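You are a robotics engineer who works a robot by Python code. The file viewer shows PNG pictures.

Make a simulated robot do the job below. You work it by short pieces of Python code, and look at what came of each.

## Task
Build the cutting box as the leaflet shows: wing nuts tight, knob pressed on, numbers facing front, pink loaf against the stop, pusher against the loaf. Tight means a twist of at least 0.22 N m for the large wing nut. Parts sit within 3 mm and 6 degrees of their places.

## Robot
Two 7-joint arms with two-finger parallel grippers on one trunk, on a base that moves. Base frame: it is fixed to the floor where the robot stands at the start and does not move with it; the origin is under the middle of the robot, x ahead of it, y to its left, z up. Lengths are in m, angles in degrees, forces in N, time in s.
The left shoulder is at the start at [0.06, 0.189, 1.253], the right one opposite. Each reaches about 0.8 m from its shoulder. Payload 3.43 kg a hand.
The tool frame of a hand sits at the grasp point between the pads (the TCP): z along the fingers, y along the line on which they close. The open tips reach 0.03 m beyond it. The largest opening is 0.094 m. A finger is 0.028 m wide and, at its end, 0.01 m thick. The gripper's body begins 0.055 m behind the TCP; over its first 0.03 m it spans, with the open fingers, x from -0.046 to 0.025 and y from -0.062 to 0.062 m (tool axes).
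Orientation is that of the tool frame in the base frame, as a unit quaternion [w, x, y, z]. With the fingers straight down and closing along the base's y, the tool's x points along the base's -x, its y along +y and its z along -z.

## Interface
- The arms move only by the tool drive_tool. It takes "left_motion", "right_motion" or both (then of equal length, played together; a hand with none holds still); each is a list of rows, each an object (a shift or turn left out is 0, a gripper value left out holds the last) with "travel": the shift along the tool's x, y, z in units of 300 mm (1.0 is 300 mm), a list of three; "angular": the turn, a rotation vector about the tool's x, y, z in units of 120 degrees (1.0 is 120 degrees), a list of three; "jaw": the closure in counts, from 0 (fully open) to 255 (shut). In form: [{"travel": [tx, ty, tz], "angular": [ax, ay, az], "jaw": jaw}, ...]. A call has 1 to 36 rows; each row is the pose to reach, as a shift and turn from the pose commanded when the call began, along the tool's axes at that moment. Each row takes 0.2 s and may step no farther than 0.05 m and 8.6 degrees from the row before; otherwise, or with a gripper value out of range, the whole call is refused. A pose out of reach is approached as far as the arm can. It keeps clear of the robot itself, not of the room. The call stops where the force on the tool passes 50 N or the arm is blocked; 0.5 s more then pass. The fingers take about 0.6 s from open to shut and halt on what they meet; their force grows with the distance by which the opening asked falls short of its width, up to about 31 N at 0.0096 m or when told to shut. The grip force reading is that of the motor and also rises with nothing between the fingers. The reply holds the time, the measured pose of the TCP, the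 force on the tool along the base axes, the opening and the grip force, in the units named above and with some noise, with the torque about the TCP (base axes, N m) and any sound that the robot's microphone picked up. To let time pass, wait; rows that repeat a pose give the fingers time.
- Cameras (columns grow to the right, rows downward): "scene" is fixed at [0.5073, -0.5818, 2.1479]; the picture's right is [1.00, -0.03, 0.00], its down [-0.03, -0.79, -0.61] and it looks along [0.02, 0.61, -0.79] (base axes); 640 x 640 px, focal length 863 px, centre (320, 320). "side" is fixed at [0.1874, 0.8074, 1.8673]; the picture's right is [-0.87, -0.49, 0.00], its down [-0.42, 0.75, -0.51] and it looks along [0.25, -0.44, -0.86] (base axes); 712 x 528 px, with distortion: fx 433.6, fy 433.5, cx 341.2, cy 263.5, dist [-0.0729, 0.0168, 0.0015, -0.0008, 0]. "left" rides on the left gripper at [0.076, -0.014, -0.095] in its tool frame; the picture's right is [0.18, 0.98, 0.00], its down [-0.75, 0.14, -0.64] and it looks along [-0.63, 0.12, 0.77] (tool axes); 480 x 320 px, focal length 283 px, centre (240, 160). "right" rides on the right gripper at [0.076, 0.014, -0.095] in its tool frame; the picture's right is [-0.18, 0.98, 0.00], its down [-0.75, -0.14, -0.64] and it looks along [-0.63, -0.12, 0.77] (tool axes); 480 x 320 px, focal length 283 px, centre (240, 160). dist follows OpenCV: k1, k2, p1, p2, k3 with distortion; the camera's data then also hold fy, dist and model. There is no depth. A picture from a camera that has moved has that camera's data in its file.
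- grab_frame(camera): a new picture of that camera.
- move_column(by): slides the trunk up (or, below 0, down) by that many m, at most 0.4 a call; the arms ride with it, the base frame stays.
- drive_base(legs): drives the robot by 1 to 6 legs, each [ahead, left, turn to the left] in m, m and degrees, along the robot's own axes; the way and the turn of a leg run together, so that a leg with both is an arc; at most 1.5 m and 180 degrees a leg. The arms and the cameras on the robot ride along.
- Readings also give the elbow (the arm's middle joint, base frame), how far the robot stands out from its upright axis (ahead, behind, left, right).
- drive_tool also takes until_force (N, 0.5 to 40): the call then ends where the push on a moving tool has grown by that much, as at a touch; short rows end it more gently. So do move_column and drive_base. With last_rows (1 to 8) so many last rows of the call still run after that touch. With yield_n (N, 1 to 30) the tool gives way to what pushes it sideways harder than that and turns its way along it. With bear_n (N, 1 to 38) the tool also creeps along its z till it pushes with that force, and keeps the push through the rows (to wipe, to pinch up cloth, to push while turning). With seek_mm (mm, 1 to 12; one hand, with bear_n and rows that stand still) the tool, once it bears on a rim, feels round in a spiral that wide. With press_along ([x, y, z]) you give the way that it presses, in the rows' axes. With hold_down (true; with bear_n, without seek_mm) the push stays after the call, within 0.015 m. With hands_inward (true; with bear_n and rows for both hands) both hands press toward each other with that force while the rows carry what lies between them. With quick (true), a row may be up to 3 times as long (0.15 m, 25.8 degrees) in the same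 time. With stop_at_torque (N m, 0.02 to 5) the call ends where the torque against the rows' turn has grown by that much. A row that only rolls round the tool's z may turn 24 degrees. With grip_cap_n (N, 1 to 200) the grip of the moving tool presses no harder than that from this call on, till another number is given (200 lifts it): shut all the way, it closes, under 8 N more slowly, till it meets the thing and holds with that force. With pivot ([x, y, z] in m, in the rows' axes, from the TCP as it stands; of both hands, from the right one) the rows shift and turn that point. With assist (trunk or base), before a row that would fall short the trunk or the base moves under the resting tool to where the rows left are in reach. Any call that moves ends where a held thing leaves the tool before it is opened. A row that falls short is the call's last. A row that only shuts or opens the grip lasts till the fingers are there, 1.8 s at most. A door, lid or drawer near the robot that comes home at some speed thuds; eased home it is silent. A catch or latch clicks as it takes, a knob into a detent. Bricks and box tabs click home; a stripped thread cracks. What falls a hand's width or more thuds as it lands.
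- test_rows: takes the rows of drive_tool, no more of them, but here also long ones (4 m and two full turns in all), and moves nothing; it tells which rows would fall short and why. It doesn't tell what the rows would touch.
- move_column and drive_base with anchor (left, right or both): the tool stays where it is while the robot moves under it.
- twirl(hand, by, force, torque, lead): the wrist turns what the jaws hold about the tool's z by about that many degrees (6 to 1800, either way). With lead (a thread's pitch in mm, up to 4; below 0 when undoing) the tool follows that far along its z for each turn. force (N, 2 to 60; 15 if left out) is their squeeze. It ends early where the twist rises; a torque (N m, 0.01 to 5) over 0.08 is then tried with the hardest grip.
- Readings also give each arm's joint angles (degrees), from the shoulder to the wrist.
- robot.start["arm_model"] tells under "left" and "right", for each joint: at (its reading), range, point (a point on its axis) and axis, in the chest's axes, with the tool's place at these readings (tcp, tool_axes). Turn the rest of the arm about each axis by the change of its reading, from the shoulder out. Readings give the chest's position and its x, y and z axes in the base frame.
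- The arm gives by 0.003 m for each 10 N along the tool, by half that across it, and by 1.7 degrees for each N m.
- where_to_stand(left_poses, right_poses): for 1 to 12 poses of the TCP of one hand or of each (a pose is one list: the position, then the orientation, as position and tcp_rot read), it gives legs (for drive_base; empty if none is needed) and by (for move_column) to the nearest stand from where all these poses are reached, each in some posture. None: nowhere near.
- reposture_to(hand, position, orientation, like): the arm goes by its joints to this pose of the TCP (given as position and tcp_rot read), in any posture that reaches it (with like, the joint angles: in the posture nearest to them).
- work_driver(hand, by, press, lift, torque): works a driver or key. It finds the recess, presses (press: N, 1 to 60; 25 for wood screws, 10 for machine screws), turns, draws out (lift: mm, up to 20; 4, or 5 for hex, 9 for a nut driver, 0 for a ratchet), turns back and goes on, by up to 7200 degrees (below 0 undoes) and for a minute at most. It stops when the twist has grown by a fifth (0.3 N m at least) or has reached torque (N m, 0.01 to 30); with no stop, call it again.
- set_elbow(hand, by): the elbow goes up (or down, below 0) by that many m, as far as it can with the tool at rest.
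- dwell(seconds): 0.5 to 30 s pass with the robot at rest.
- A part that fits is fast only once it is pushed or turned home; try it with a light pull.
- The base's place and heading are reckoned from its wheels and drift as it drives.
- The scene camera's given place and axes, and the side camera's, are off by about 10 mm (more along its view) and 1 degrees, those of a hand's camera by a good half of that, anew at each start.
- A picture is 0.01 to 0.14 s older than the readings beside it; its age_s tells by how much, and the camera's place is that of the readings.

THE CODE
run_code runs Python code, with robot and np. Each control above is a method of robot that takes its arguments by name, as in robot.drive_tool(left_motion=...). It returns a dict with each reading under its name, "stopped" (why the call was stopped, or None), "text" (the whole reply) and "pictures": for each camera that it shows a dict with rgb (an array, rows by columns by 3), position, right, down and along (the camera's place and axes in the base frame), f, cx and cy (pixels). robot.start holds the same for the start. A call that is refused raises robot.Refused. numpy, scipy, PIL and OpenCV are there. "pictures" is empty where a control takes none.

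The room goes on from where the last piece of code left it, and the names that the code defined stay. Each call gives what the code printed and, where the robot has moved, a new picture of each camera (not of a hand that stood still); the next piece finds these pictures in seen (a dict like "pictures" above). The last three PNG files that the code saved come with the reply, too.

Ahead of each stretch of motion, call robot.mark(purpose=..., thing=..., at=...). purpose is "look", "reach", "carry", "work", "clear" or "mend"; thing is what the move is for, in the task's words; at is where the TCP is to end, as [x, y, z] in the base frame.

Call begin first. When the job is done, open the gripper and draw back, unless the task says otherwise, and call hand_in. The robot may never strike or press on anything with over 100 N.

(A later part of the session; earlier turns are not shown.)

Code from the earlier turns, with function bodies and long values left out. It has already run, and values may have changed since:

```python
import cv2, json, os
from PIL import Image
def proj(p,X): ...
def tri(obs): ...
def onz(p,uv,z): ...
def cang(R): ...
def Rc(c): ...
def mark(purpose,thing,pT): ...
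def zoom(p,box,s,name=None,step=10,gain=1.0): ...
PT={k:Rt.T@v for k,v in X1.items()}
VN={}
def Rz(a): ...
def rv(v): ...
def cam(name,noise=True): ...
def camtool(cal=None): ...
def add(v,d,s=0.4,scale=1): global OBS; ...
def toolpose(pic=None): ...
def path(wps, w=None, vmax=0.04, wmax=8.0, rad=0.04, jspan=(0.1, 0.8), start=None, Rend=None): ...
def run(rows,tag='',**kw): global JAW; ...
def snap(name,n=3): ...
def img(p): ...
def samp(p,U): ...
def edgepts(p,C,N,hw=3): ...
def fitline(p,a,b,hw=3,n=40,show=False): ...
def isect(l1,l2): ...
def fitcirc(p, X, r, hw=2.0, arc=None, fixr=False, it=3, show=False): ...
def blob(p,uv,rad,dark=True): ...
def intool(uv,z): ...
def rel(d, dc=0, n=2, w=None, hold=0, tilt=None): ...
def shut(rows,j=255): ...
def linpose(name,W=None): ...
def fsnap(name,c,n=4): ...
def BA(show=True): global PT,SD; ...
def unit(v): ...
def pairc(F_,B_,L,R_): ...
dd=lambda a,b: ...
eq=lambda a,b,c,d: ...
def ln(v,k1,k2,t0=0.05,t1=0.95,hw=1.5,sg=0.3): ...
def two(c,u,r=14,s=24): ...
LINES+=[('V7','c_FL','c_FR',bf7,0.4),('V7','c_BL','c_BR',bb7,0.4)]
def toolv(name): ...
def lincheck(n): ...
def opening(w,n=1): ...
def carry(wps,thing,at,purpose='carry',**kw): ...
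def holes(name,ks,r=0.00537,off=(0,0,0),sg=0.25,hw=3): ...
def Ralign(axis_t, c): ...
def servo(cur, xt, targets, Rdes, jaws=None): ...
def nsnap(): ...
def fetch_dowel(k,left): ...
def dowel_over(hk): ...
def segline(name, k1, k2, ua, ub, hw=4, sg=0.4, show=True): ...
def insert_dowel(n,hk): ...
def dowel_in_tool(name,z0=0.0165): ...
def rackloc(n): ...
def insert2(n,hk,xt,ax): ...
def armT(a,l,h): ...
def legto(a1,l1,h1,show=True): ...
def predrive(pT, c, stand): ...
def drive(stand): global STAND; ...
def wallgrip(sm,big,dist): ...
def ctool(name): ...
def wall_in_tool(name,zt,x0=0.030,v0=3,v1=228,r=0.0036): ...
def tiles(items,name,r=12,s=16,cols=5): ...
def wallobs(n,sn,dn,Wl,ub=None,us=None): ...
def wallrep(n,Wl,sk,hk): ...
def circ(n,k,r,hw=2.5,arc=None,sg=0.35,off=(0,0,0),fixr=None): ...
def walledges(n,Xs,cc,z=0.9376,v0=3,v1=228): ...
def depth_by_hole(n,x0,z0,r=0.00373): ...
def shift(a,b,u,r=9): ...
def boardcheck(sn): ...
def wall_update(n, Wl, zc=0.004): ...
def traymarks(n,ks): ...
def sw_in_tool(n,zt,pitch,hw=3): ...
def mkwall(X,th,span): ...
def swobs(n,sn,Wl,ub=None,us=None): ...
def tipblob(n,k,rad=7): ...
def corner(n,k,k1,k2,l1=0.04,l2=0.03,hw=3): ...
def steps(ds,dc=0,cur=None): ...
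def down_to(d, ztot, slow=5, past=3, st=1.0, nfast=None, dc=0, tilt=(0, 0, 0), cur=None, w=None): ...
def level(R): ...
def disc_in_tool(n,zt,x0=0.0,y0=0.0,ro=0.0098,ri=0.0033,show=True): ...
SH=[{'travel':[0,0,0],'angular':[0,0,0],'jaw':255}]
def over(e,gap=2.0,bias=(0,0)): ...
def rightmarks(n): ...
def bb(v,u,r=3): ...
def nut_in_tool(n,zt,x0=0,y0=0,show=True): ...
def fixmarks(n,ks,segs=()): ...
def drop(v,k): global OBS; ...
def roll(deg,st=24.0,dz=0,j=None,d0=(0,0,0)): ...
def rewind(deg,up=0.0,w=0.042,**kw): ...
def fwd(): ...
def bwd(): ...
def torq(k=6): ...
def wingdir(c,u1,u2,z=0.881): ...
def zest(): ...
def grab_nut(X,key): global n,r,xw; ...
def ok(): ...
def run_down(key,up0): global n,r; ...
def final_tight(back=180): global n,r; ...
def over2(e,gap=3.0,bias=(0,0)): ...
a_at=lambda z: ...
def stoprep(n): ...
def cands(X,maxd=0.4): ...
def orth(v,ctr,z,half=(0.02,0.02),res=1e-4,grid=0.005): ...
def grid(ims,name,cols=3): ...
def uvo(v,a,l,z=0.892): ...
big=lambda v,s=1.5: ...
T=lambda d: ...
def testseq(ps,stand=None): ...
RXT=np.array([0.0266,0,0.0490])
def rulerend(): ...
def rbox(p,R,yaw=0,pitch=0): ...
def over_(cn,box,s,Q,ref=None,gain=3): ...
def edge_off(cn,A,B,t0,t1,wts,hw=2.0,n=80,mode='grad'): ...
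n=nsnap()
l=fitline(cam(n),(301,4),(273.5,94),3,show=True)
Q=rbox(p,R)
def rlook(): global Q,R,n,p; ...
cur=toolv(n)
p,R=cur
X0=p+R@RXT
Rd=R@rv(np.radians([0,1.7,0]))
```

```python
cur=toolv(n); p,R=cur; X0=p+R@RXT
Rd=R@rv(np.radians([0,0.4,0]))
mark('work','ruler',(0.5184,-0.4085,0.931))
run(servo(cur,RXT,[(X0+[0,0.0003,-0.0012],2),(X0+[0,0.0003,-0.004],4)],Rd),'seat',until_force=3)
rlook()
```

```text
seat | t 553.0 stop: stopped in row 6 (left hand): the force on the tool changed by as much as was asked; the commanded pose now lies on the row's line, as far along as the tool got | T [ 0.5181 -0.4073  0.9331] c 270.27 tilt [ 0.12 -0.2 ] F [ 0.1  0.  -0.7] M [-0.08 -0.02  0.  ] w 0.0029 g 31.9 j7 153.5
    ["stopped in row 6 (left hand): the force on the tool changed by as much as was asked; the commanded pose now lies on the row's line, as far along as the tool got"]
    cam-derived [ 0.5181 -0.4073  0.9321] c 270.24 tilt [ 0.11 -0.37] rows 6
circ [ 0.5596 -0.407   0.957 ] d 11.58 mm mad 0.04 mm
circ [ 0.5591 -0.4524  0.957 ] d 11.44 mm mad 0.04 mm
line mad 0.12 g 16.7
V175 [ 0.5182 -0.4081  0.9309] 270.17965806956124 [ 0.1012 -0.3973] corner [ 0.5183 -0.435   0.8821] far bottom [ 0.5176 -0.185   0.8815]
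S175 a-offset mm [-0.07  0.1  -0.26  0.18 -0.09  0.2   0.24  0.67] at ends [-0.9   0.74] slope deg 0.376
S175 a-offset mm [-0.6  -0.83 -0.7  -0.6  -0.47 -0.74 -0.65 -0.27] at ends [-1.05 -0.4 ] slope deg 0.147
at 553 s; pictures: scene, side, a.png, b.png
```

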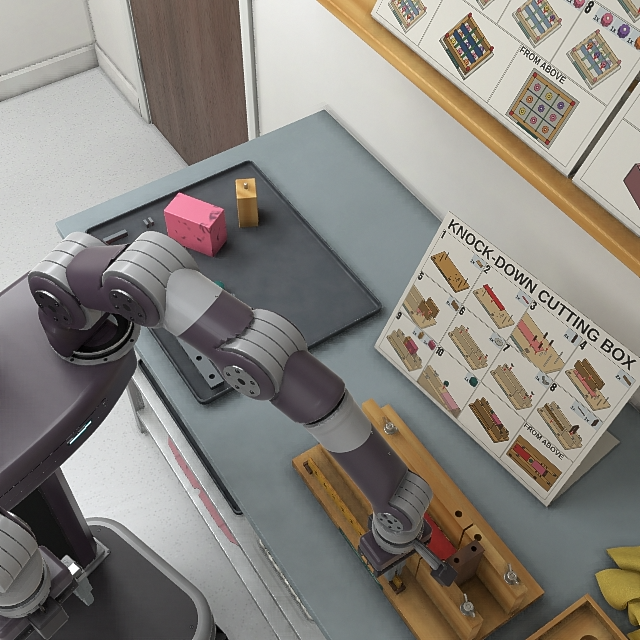

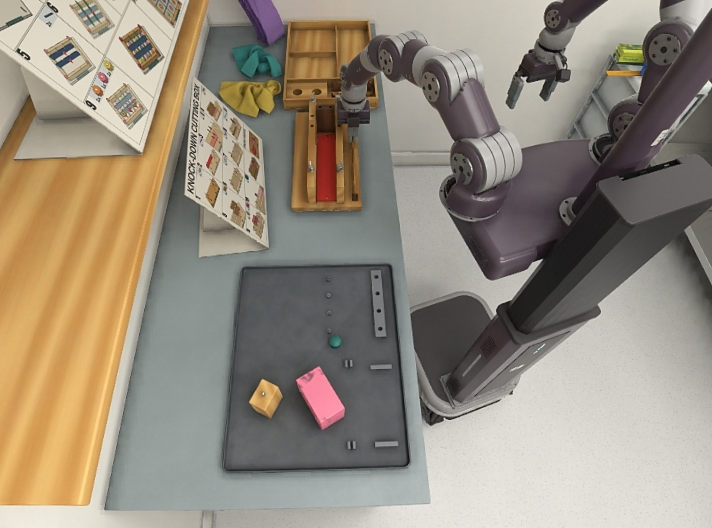

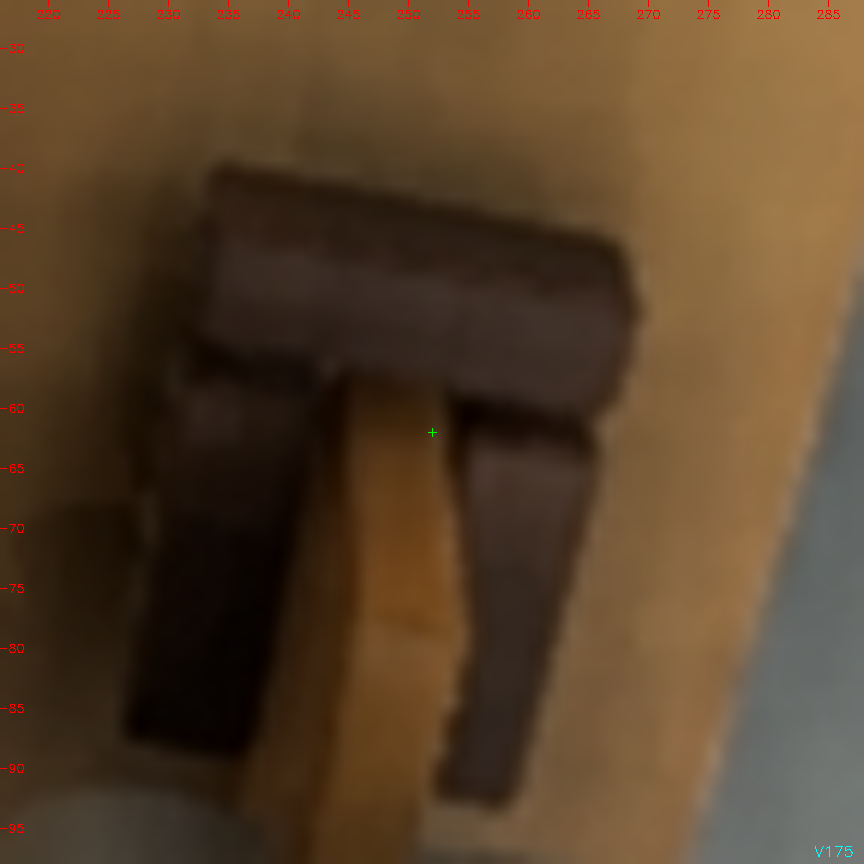

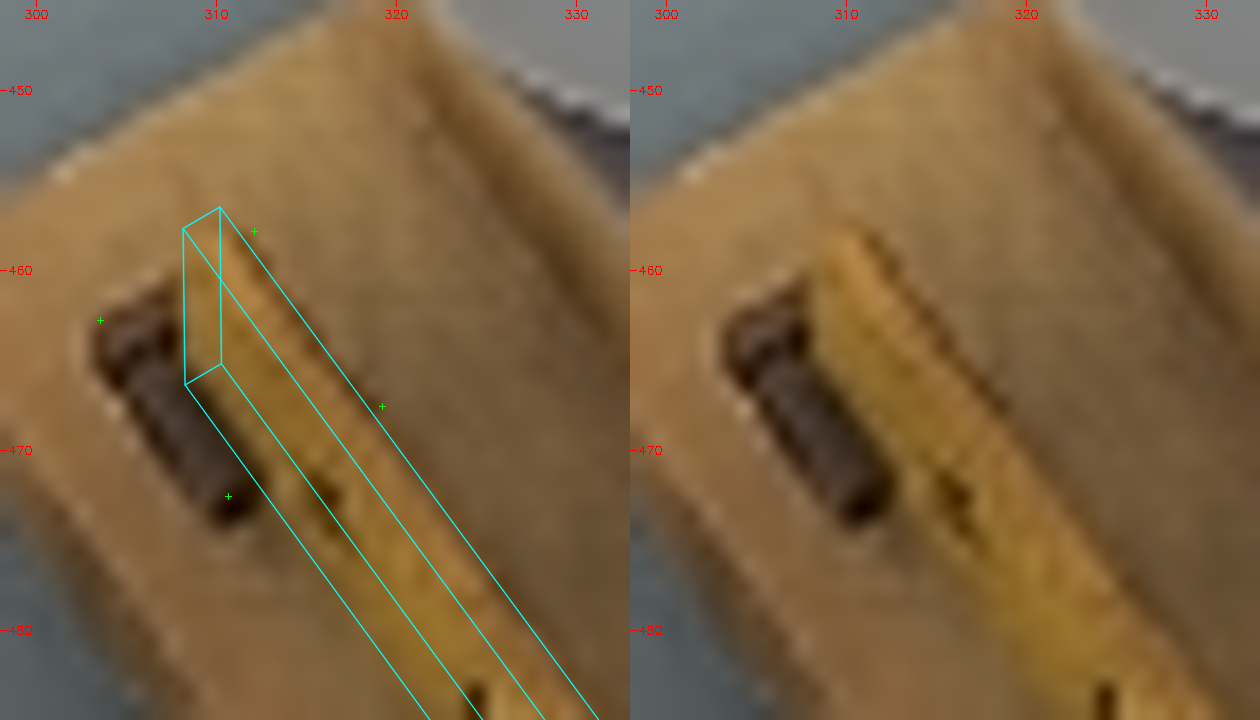

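```python
mark('clear','ruler',(0.515,-0.405,1.01))
run(opening(0.012),'open')
p=toolpose()[0]
H=(0.6143,0.380,1.004)
carry([(p[0]-0.001,p[1],0.975,None),(0.512,-0.385,1.035,270),(0.56,0.0,1.05,282),(0.612,0.35,1.035,301.2),H+(301.2,)],'pink loaf',(0.6143,0.380,0.967),purpose='reach',w=0.078,rad=0.035,jspan=(0.25,0.8))
n=nsnap(); fsnap('S176','scene',8); fsnap('D176','side',8); print(n)
im=big(n,2.5)
for X in [PT['loaf'+k] for k in 'ABCD']:
    u=proj(cam(n),X)[0]*2.5; cv2.drawMarker(im,(int(u[0]),int(u[1])),(0,0,255),0,9,1)
Image.fromarray(im).save('a.png'); zoom(cam('S176'),(285,435,430,620),6,'b.png')
```

```text
open | t 553.8 stop: None | T [ 0.5184 -0.4072  0.9329] c 270.26 tilt [ 0.02 -0.26] F [0.3 0.8 0.3] M [ 0.05  0.02 -0.01] w 0.012 g 0.0 j7 153.5
    cam-derived [ 0.5184 -0.4073  0.9318] c 270.25 tilt [ 0.07 -0.33] rows 1
reach pink loaf | t 559.8 stop: None | T [0.6146 0.3797 1.0032] c 301.07 tilt [ 0.09 -0.4 ] F [0.7 0.7 0.8] M [-0.   -0.02  0.01] w 0.0782 g 0.1 j7 73.7
    cam-derived [0.614  0.3795 1.0017] c 301.23 tilt [ 0.23 -0.48] rows 25
V176
at 560 s; pictures: scene, left, side, a.png, b.png
```

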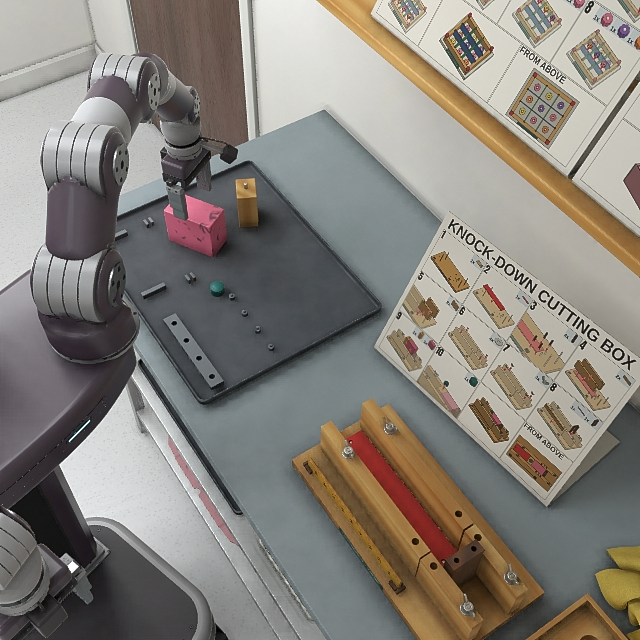

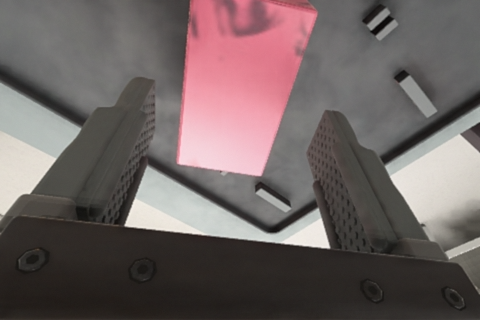

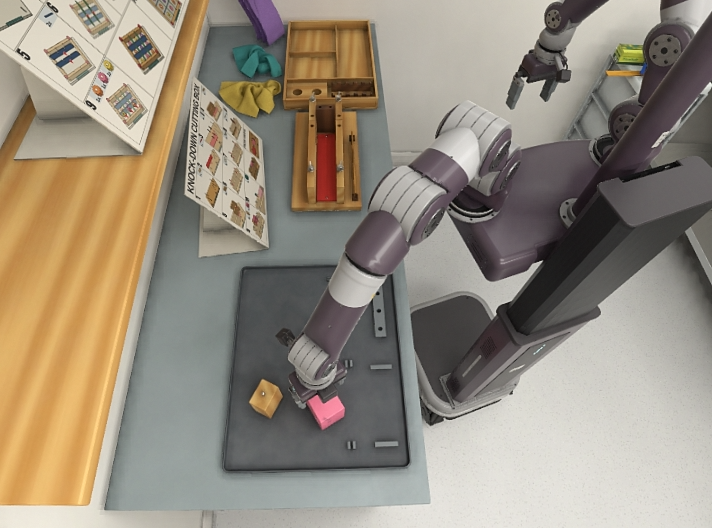

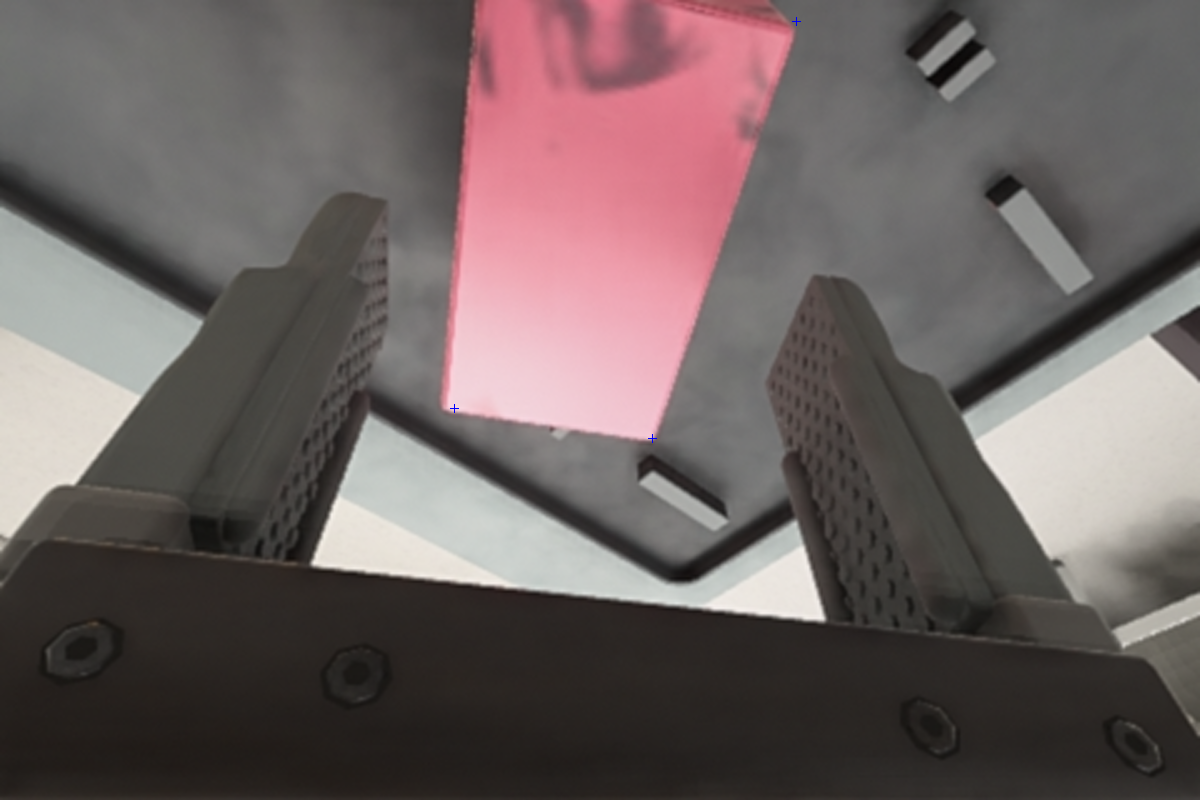

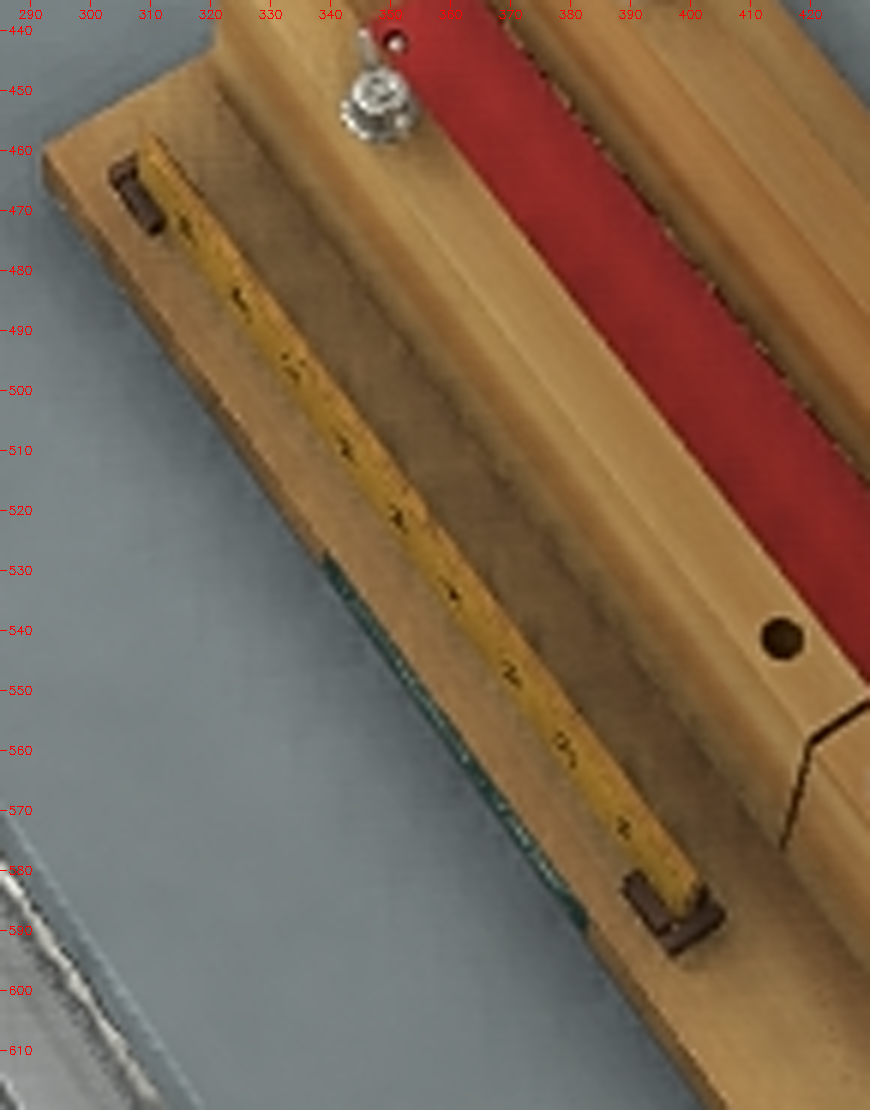

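```python
c=cam(n)
Ll=fitline(c,(189.5,10),(176.5,158),2.5,show=True); Lr=fitline(c,(315.5,18),(264,170),2.5,show=True); Lb=fitline(c,(181,164.2),(257,175),2.5,show=True); Lt=fitline(c,(268,0.8),(312,10.5),2.5,show=True)
uC,uD,uB=isect(Lr,Lb),isect(Ll,Lb),isect(Lr,Lt); print(uB,uC,uD)
tiles([(n,uB),(n,uC),(n,uD),('V144',(113,89)),('V167',(98,165))],'a.png',r=12,s=16,cols=5)
print('B',tri([(c,uB),(cam('V167'),(99.5,164.8))])); print('D',tri([(c,uD),(cam('V144'),(113.5,90))]))
p,R=toolv(n)
for z in(0.9475,0.9485):
    B,C,Dd=[onz(c,u,z) for u in(uB,uC,uD)]; l0,l1=[onz(c,u,z) for u in Ll]
    print(z,'len %.4f wid %.4f'%(np.linalg.norm(B-C),np.linalg.norm(C-Dd)),'head',np.degrees(np.arctan2(*(B-C)[1::-1]))%360,np.degrees(np.arctan2(*(l0-l1)[1::-1]))%360,'ctr',(B+Dd)/2,((B+Dd)/2-p)@R)
```

```text
line mad 0.47 g 30.6
line mad 0.11 g 24.1
line mad 0.11 g 47.0
line mad 0.67 g 17.1
[318.2389  12.5783] [261.5287 176.6183] [177.5925 164.0619]
B (array([0.6157, 0.3224, 0.949 ]), [np.float64(0.1), np.float64(0.1)])
D (array([0.6122, 0.4401, 0.9497]), [np.float64(0.4), np.float64(0.4)])
0.9475 len 0.1052 wid 0.0577 head 300.4842165002979 301.083684804006 ctr [0.6133 0.3824 0.9475] [-0.0033 -0.0009  0.0542]
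0.9485 len 0.1045 wid 0.0573 head 300.4842165002979 301.083684804006 ctr [0.6137 0.382  0.9485] [-0.0028 -0.001   0.0532]
at 560 s; pictures: a.png
```

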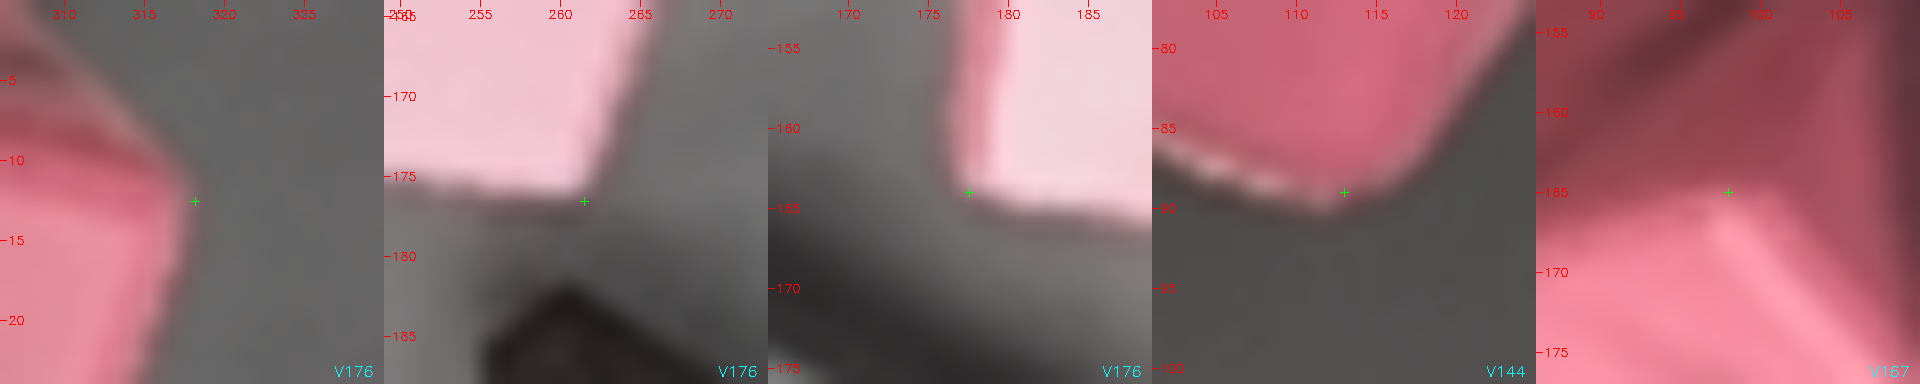

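```python
def cline(c,a,b,wts=(1,-1,0),hw=4,n=40):
    a,b=np.array(a,float),np.array(b,float); d=(b-a)/np.linalg.norm(b-a); N=np.array([-d[1],d[0]]); U=np.linspace(a,b,n); s=np.arange(-hw,hw+1e-9,0.1)
    I=samp(c,U[:,None,:]+s[None,:,None]*N)@np.array(wts,float); g=np.abs(np.gradient(I,axis=1)); w=np.clip(g-0.6*g.max(1,keepdims=True),0,None); o=w@s/w.sum(1)
    t=np.linspace(0,1,n); W=np.ones(n)
    for it in range(6): f=np.polyfit(t,o,1,w=np.sqrt(W)); r=o-np.polyval(f,t); W=1/(1+(r/0.3)**2)
    print('mad %.2f'%np.median(np.abs(r)),end=' '); return a+N*f[1],b+N*(f[0]+f[1])
Ll=cline(c,(189.5,10),(176.3,158)); Lr=cline(c,(315.5,18),(264,170))
zs=0.9475
l0,l1=[onz(c,u,zs) for u in Ll]; r0,r1=[onz(c,u,zs) for u in Lr]
hd=[np.degrees(np.arctan2(*(a-b)[1::-1]))%360 for a,b in((l0,l1),(r0,r1))]; print(hd)
Rl=Rc(np.mean(hd)); ys=[(q-p)@Rl[:,1] for q in(l0,l1,r0,r1)]; print(np.round(ys,4))
xb=np.mean([(onz(c,u,0.9487)-p)@Rl[:,0] for u in Lb])-0.001; xt=np.mean([(onz(c,u,0.9475)-p)@Rl[:,0] for u in[(290,3.2),(312,8.3)]]); print(xb,xt)
ctr=p+Rl[:,0]*(xb+xt)/2+Rl[:,1]*np.mean(ys); print(ctr)
G=(ctr[0],ctr[1],0.9672); LOAFC=np.mean(hd)
carry([(G[0],G[1],0.985,LOAFC),G+(LOAFC,)],'pink loaf',G,purpose='reach',w=0.070,vmax=0.02,rad=0.01)
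n=nsnap(); Image.fromarray(big(n,2.5)).save('a.png')
```

```text
mad 0.11 mad 0.08 [np.float64(300.45055260024094), np.float64(300.65171376821445)]
[-0.0304 -0.0305  0.028   0.0282]
-0.055391820362376325 0.05077922023927141
[0.6139 0.3821 1.0017]
reach pink loaf | t 560.7 stop: None | T [0.6137 0.3823 0.9662] c 300.60 tilt [-0.    0.16] F [ 0.3 -0.1  0.8] M [ 0.02 -0.01  0.02] w 0.0706 g 0.0 j7 73.8
    cam-derived [0.6123 0.3807 0.9661] c 300.74 tilt [0.02 0.1 ] rows 2
at 561 s; pictures: scene, left, side, a.png
```

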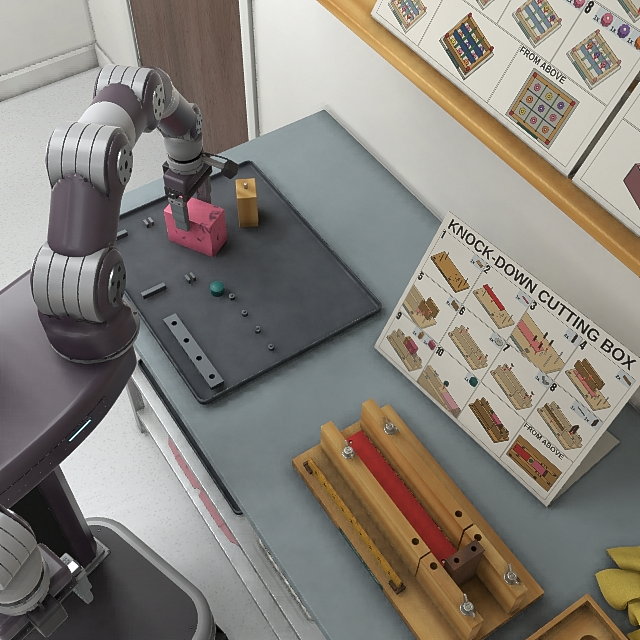

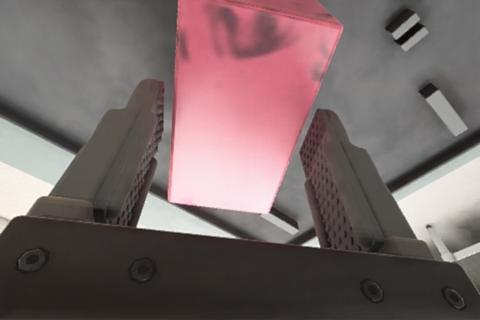

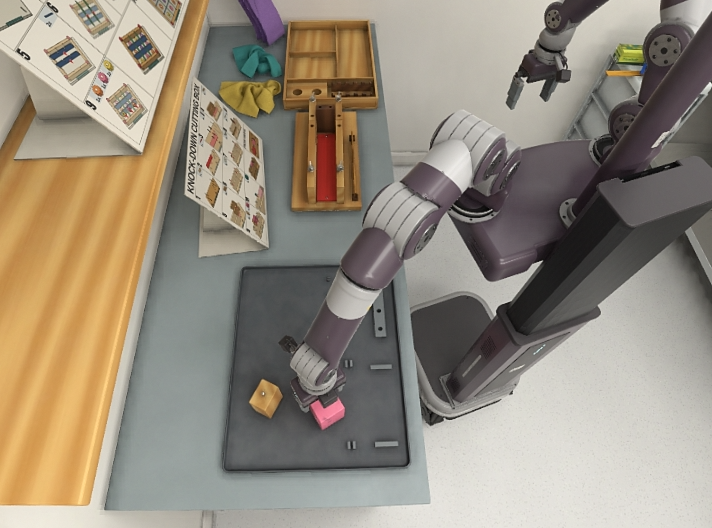

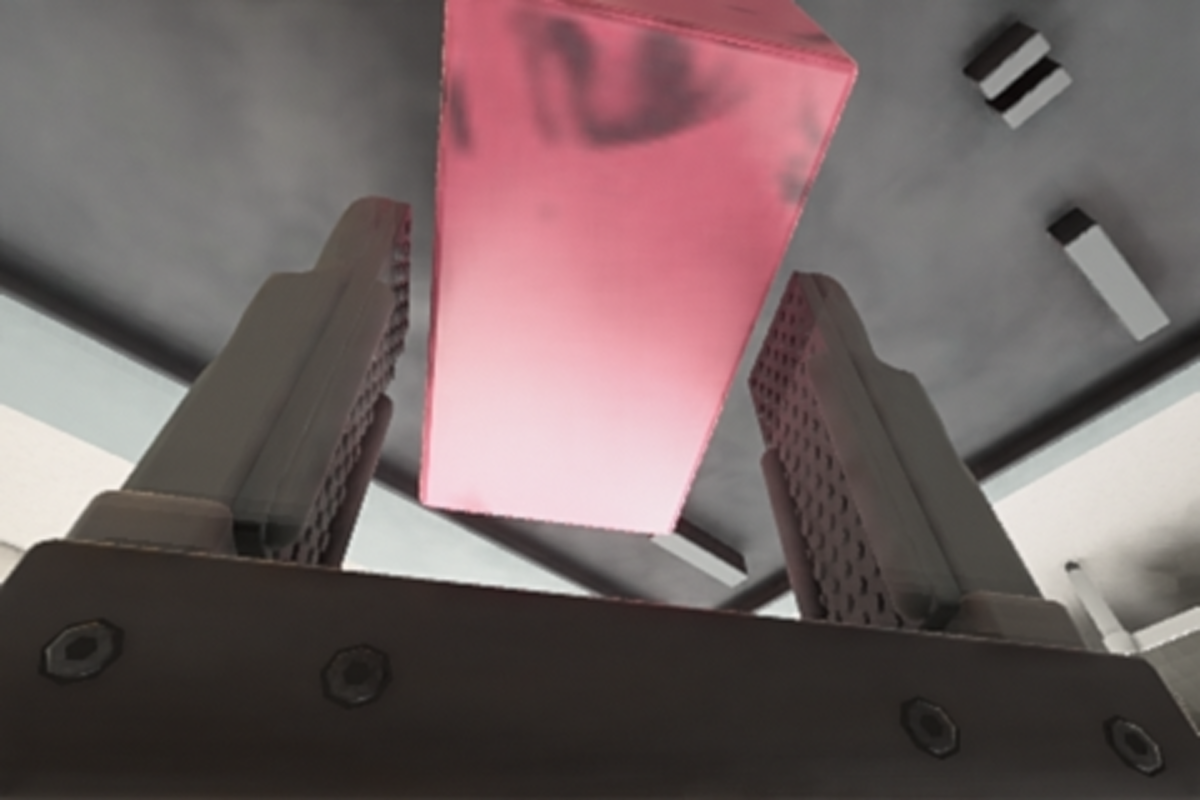

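```python
c2=cam(n); ct=camtool()
Ll2=cline(c2,(177.5,5),(168.3,195)); Lr2=cline(c2,(340,36),(271,208)); Lb2=cline(c2,(172,203),(258,212.5)); print()
p2,R2=toolv(n)
for zs in(0.946,0.9475,0.949):
    out=[]
    for cc,La,Lb_ in((c,Ll,Lr),(c2,Ll2,Lr2)):
        out.append(np.mean([onz(cc,u,zs)@Rl[:,1] for u in Lb_])-np.mean([onz(cc,u,zs)@Rl[:,1] for u in La]))
    print(zs,np.round(out,4))
for zt in(0.017,0.019):
    print(zt,[(onz(ct,u,zt)*1e3).round(1) for u in list(Ll2)+list(Lr2)+list(Lb2)+[(342.5,26)]])
print(p2)
```

```text
mad 0.15 mad 0.14 mad 0.17 
0.946 [0.0592 0.0593]
0.9475 [0.0586 0.0585]
0.949 [0.0579 0.0577]
0.017 [array([ 48.4, -29.6,  17. ]), array([-46. , -29.7,  17. ]), array([49.3, 28.1, 17. ]), array([-46.2,  27.8,  17. ]), array([-52.8, -27.8,  17. ]), array([-53. ,  21.8,  17. ]), array([52.6, 27.5, 17. ])]
0.019 [array([ 47.9, -29.9,  19. ]), array([-48.2, -30. ,  19. ]), array([48.8, 28.9, 19. ]), array([-48.4,  28.6,  19. ]), array([-55.2, -28.1,  19. ]), array([-55.3,  22.4,  19. ]), array([52.2, 28.3, 19. ])]
[0.6123 0.3807 0.9661]
at 561 s; pictures: none, as the robot has not moved
```

```python
run(SH,'shut'); n=nsnap(); nL=n; c2=cam(n)
Ll2=cline(c2,(178.5,5),(169.3,195)); Lr2=cline(c2,(340,36),(326,70)); Lb2=cline(c2,(172,203),(250,211.5)); print()
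print([(onz(ct,u,0.019)*1e3).round(1) for u in list(Ll2)+list(Lr2)+list(Lb2)])
print(PT['spF'],PT['spB'],{k:PT[k] for k in('WF','WB','XF','XB')})
Image.fromarray(big(n,2.5)).save('a.png')
```

```text
shut | t 561.7 stop: None | T [0.614  0.3824 0.9666] c 300.60 tilt [-0.32 -0.  ] F [-0.1 -0.3  0. ] M [-0.1   0.01 -0.07] w 0.0577 g 30.7 j7 74.0
    cam-derived [0.6126 0.3815 0.9671] c 300.68 tilt [-0.26 -0.09] rows 1
mad 0.15 mad 0.03 mad 0.20 
[array([ 48.1, -28.8,  19. ]), array([-48.1, -29.1,  19. ]), array([48.7, 29.6, 19. ]), array([35.6, 29.5, 19. ]), array([-54.2, -28. ,  19. ]), array([-54.2,  17.4,  19. ])]
[ 0.5837 -0.4702  0.9069] [ 0.6156 -0.4703  0.907 ] {'WF': array([ 0.5592, -0.4092,  0.957 ]), 'WB': array([ 0.6406, -0.4102,  0.9572]), 'XF': array([ 0.5586, -0.4537,  0.9571]), 'XB': array([ 0.6408, -0.4551,  0.9572])}
at 562 s; pictures: scene, left, side, a.png
```

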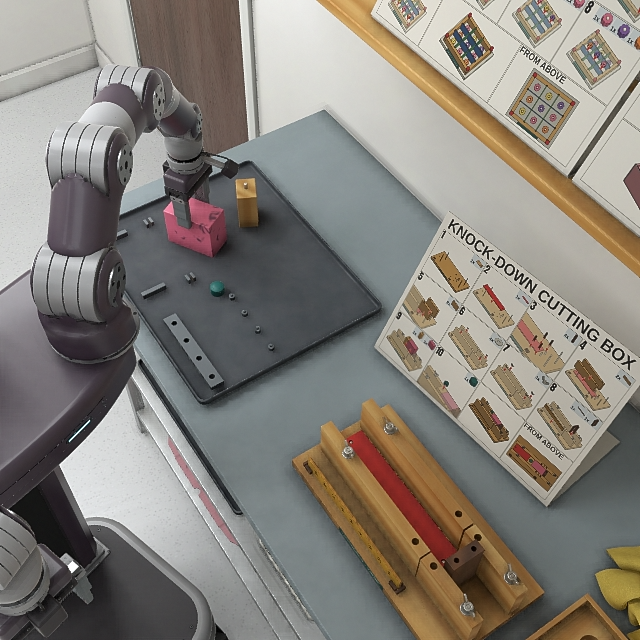

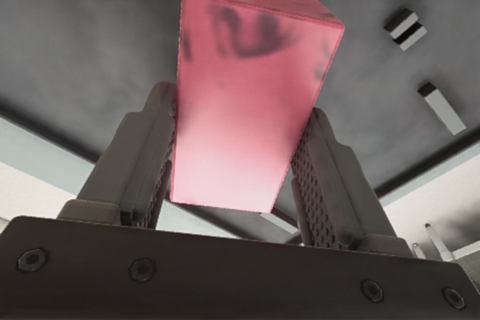

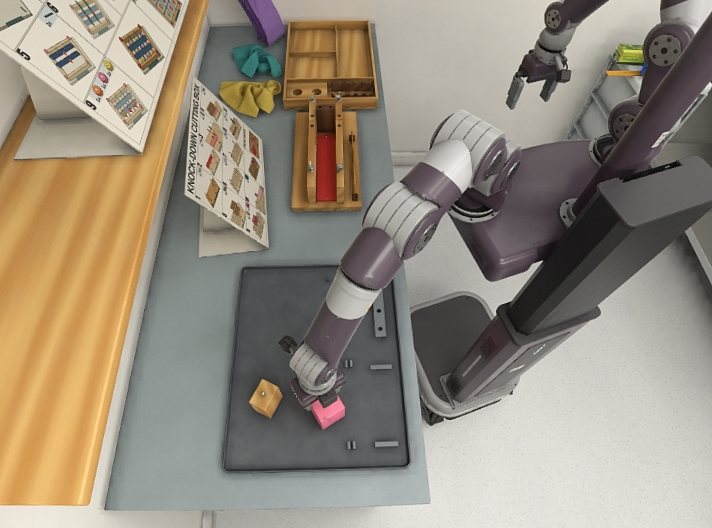

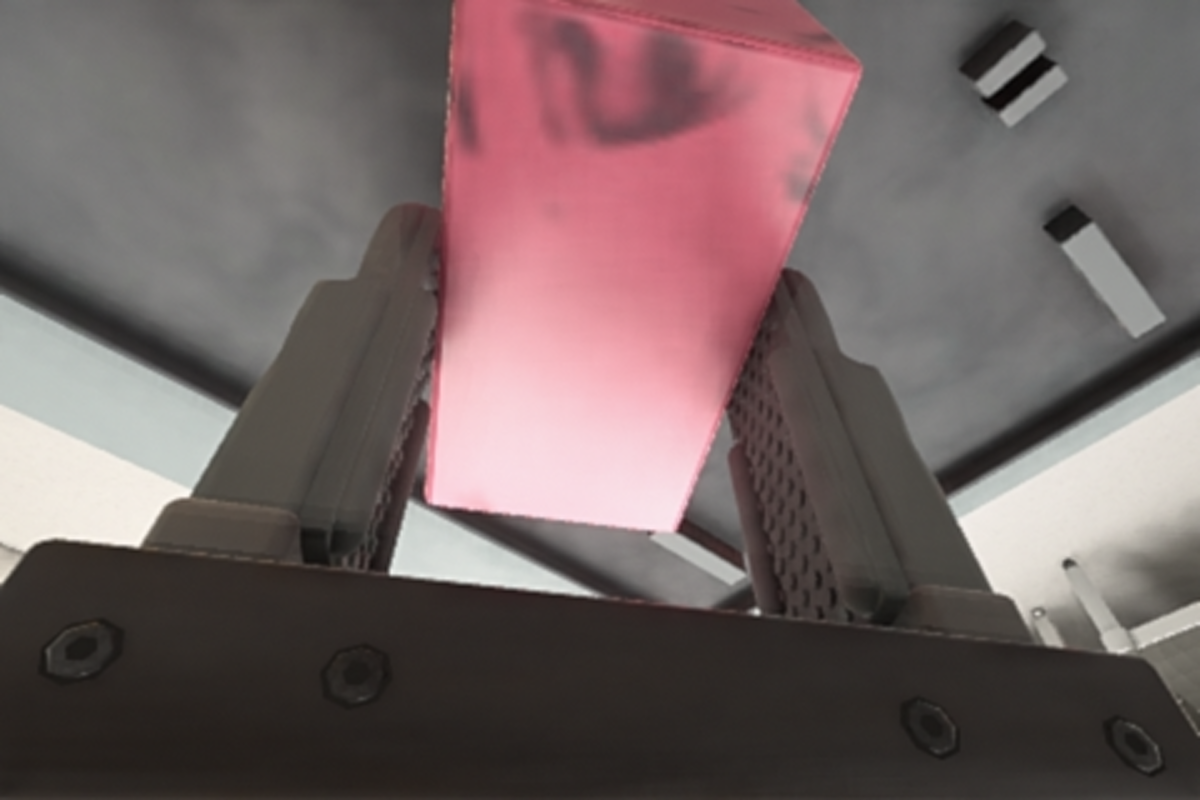

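```python
p=toolpose()[0]
carry([(p[0],p[1],1.03,None),(0.60,0.22,1.10,285),(0.60,-0.12,1.108,270),(0.60,-0.37,1.108,None),(0.600,-0.392,1.082,269.95)],'pink loaf',(0.600,-0.408,0.9905),rad=0.05,vmax=0.034)
n=nsnap(); fsnap('S179','scene',8); fsnap('D179','side',8); print(n); Image.fromarray(big(n,2.5)).save('a.png')
zoom(cam('D179'),(290,70,370,200),8,'b.png'); zoom(cam('S179'),(360,440,540,620),5,'c.png')
```

```text
carry pink loaf | t 568.4 stop: None | T [ 0.5983 -0.3899  1.0781] c 269.91 tilt [-0.04  0.51] F [-0.6 -0.  -4.7] M [ 0.02 -0.01  0.01] w 0.0577 g 31.3 j7 145.2
    cam-derived [ 0.599  -0.3903  1.0763] c 270.04 tilt [-0.01  0.48] rows 28
V179
at 568 s; pictures: scene, left, side, a.png, b.png, c.png
```

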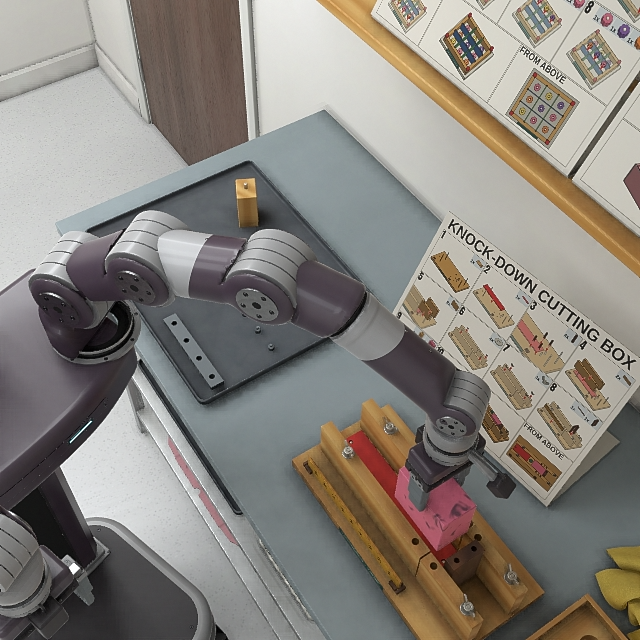

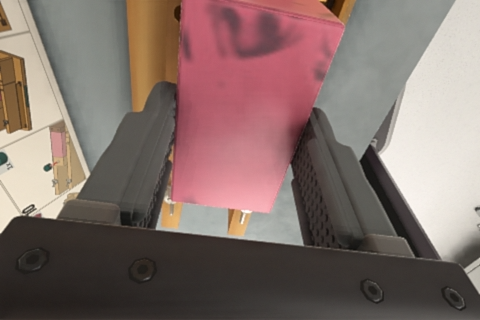

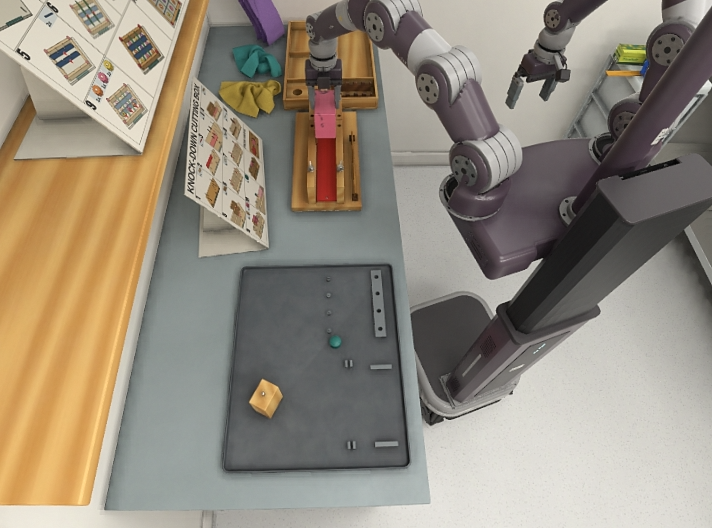

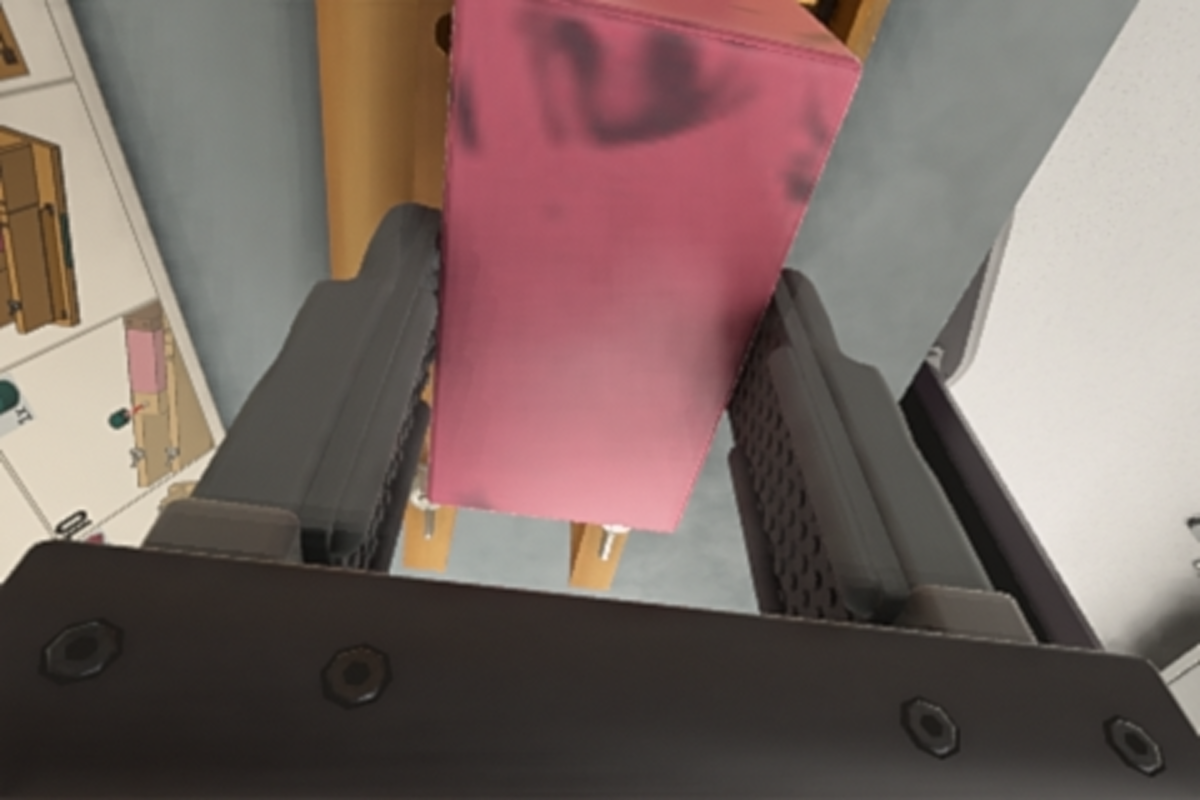

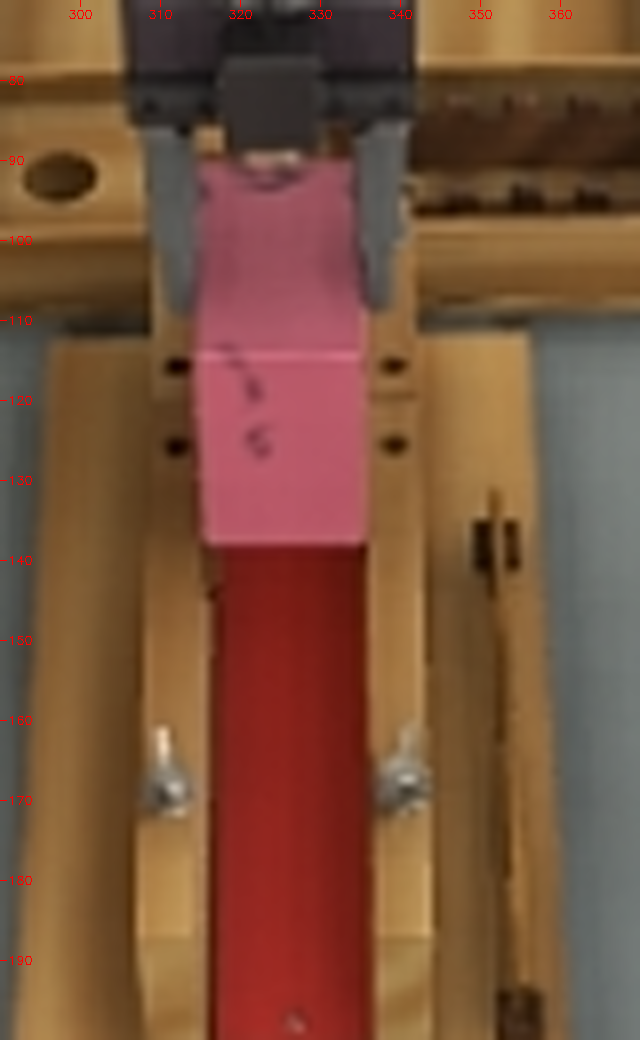

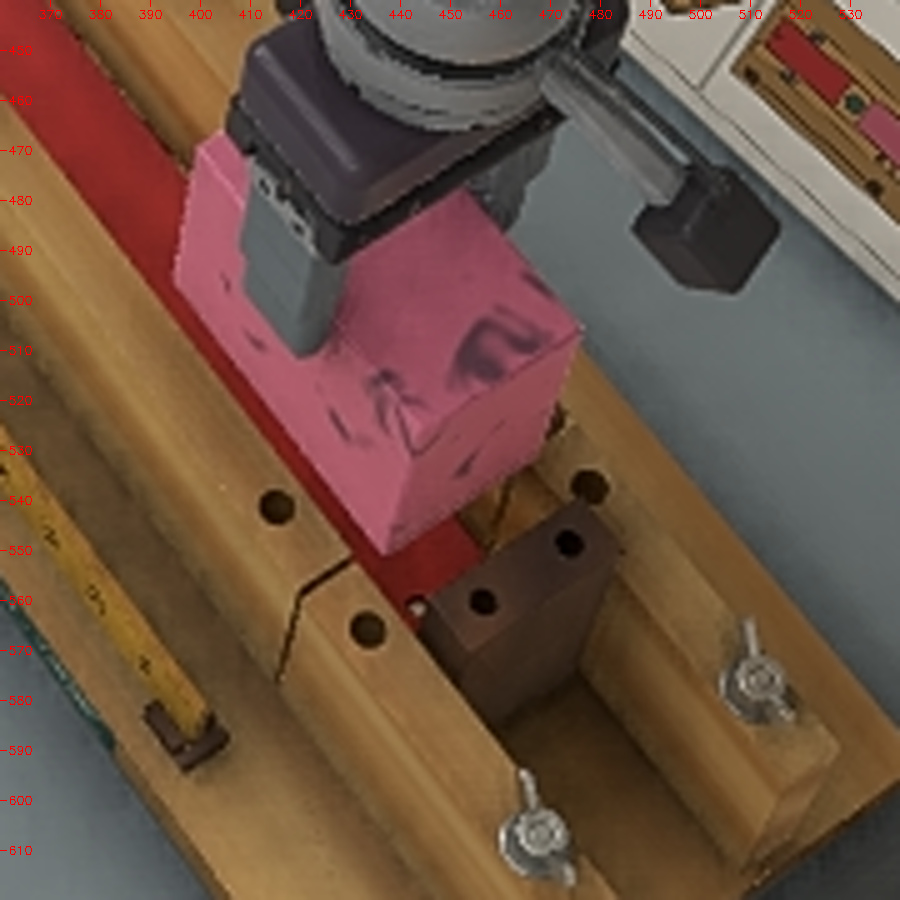

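```python
c=cam(n)
def autoline(n,k1,k2,v0,v1,hw=4):
    c=cam(n); U=proj(c,np.linspace(PT[k1],PT[k2],800)); a=U[np.abs(U[:,1]-v0).argmin()]; b=U[np.abs(U[:,1]-v1).argmin()]
    l=fitline(c,a,b,hw,show=True); LINES.append((n,k1,k2,l,0.3))
autoline(n,'c_BL','c_BR',3,105); autoline(n,'c_FL','c_FR',2,22,3); circ(n,'WB',0.0054,hw=3,arc=(-35,35),sg=0.8)
BA(show=False); p,R=toolv(n); print(p,cang(R),np.degrees(R[:2,2]),VN[n]*1e3)
LB=np.array([[x,y,0.1034] for x in(0.0525,-0.0535) for y in(-0.029,0.0295)]); print(p+LB@R.T)
# channel faces
for v,l0,l1 in(('V170',-0.425,-0.36),('V171',-0.425,-0.38)):
    for a in (0.569,0.549): edge_off(v,np.array([a,l0,0.957]),np.array([a,l1,0.957]),0,1,[0,1,0],hw=5)
for v in ('V147','V148'):
    for a in (0.569,0.631): edge_off(v,np.array([a,-0.43,0.957]),np.array([a,-0.39,0.957]),0,1,[0,1,0],hw=4)
for a in (0.569,0.631,0.549,0.651): edge_off(n,np.array([a,-0.205,0.957]),np.array([a,-0.172,0.957]),0,1,[1,0,-1],hw=2)
grid([orth(v,(0.6,-0.44),0.957,half=(0.06,0.07),res=2e-4,grid=0.01) for v in('V147','V148','V170','V165')],'a.png',cols=2)
```

```text
line mad 0.1 g 16.7
line mad 0.1 g 11.0
circ [ 0.6408 -0.4093  0.9572] d 10.80 mm mad 0.08 mm
[ 0.599  -0.3909  1.076 ] 270.0302545027305 [0.0015 0.4549] [-0.0237 -0.4617 -0.3227 -0.454  -0.151  -0.1784]
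[[ 0.628  -0.4426  0.9722]
 [ 0.5695 -0.4426  0.9722]
 [ 0.6279 -0.3366  0.973 ]
 [ 0.5694 -0.3366  0.973 ]]
V170 a-offset mm [0.31 0.34 0.36 0.41 0.44 0.47 0.51 0.54] at ends [0.29 0.55] slope deg 0.231
V170 a-offset mm [0.26 0.41 0.33 0.5  0.51 0.46 0.39 0.38] at ends [0.35 0.46] slope deg 0.099
V171 a-offset mm [0.18 0.22 0.25 0.28 0.29 0.34 0.37 0.4 ] at ends [0.17 0.42] slope deg 0.315
V171 a-offset mm [0.25 0.3  0.38 0.44 0.47 0.35 0.06 0.01] at ends [0.42 0.14] slope deg -0.351
V147 a-offset mm [0.12 0.18 0.22 0.28 0.32 0.37 0.42 0.46] at ends [0.11 0.49] slope deg 0.546
V147 a-offset mm [-0.47 -0.42 -0.44 -0.39 -0.41 -0.13 -0.32 -0.43] at ends [-0.45 -0.3 ] slope deg 0.221
V148 a-offset mm [-1.15  0.04  0.03 -0.28 -0.48 -0.88 -1.97  2.28] at ends [-0.82  0.22] slope deg 1.486
V148 a-offset mm [-0.32 -0.42 -0.46 -0.39 -0.4  -0.37 -0.3  -0.27] at ends [-0.42 -0.31] slope deg 0.160
V179 a-offset mm [1.35 1.46 1.83 1.98 1.9  1.74 1.58 1.48] at ends [1.61 1.72] slope deg 0.190
V179 a-offset mm [-1.4  -1.29 -1.06 -0.86 -0.68 -0.32 -0.09  0.2 ] at ends [-1.61  0.24] slope deg 3.204
V179 a-offset mm [1.32 1.33 1.33 1.3  1.31 1.3  1.32 1.35] at ends [1.32 1.32] slope deg 0.014
V179 a-offset mm [-0.05 -0.21 -0.21 -0.12 -0.04  0.05  0.11  0.19] at ends [-0.23  0.16] slope deg 0.669
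at 568 s; pictures: a.png
```

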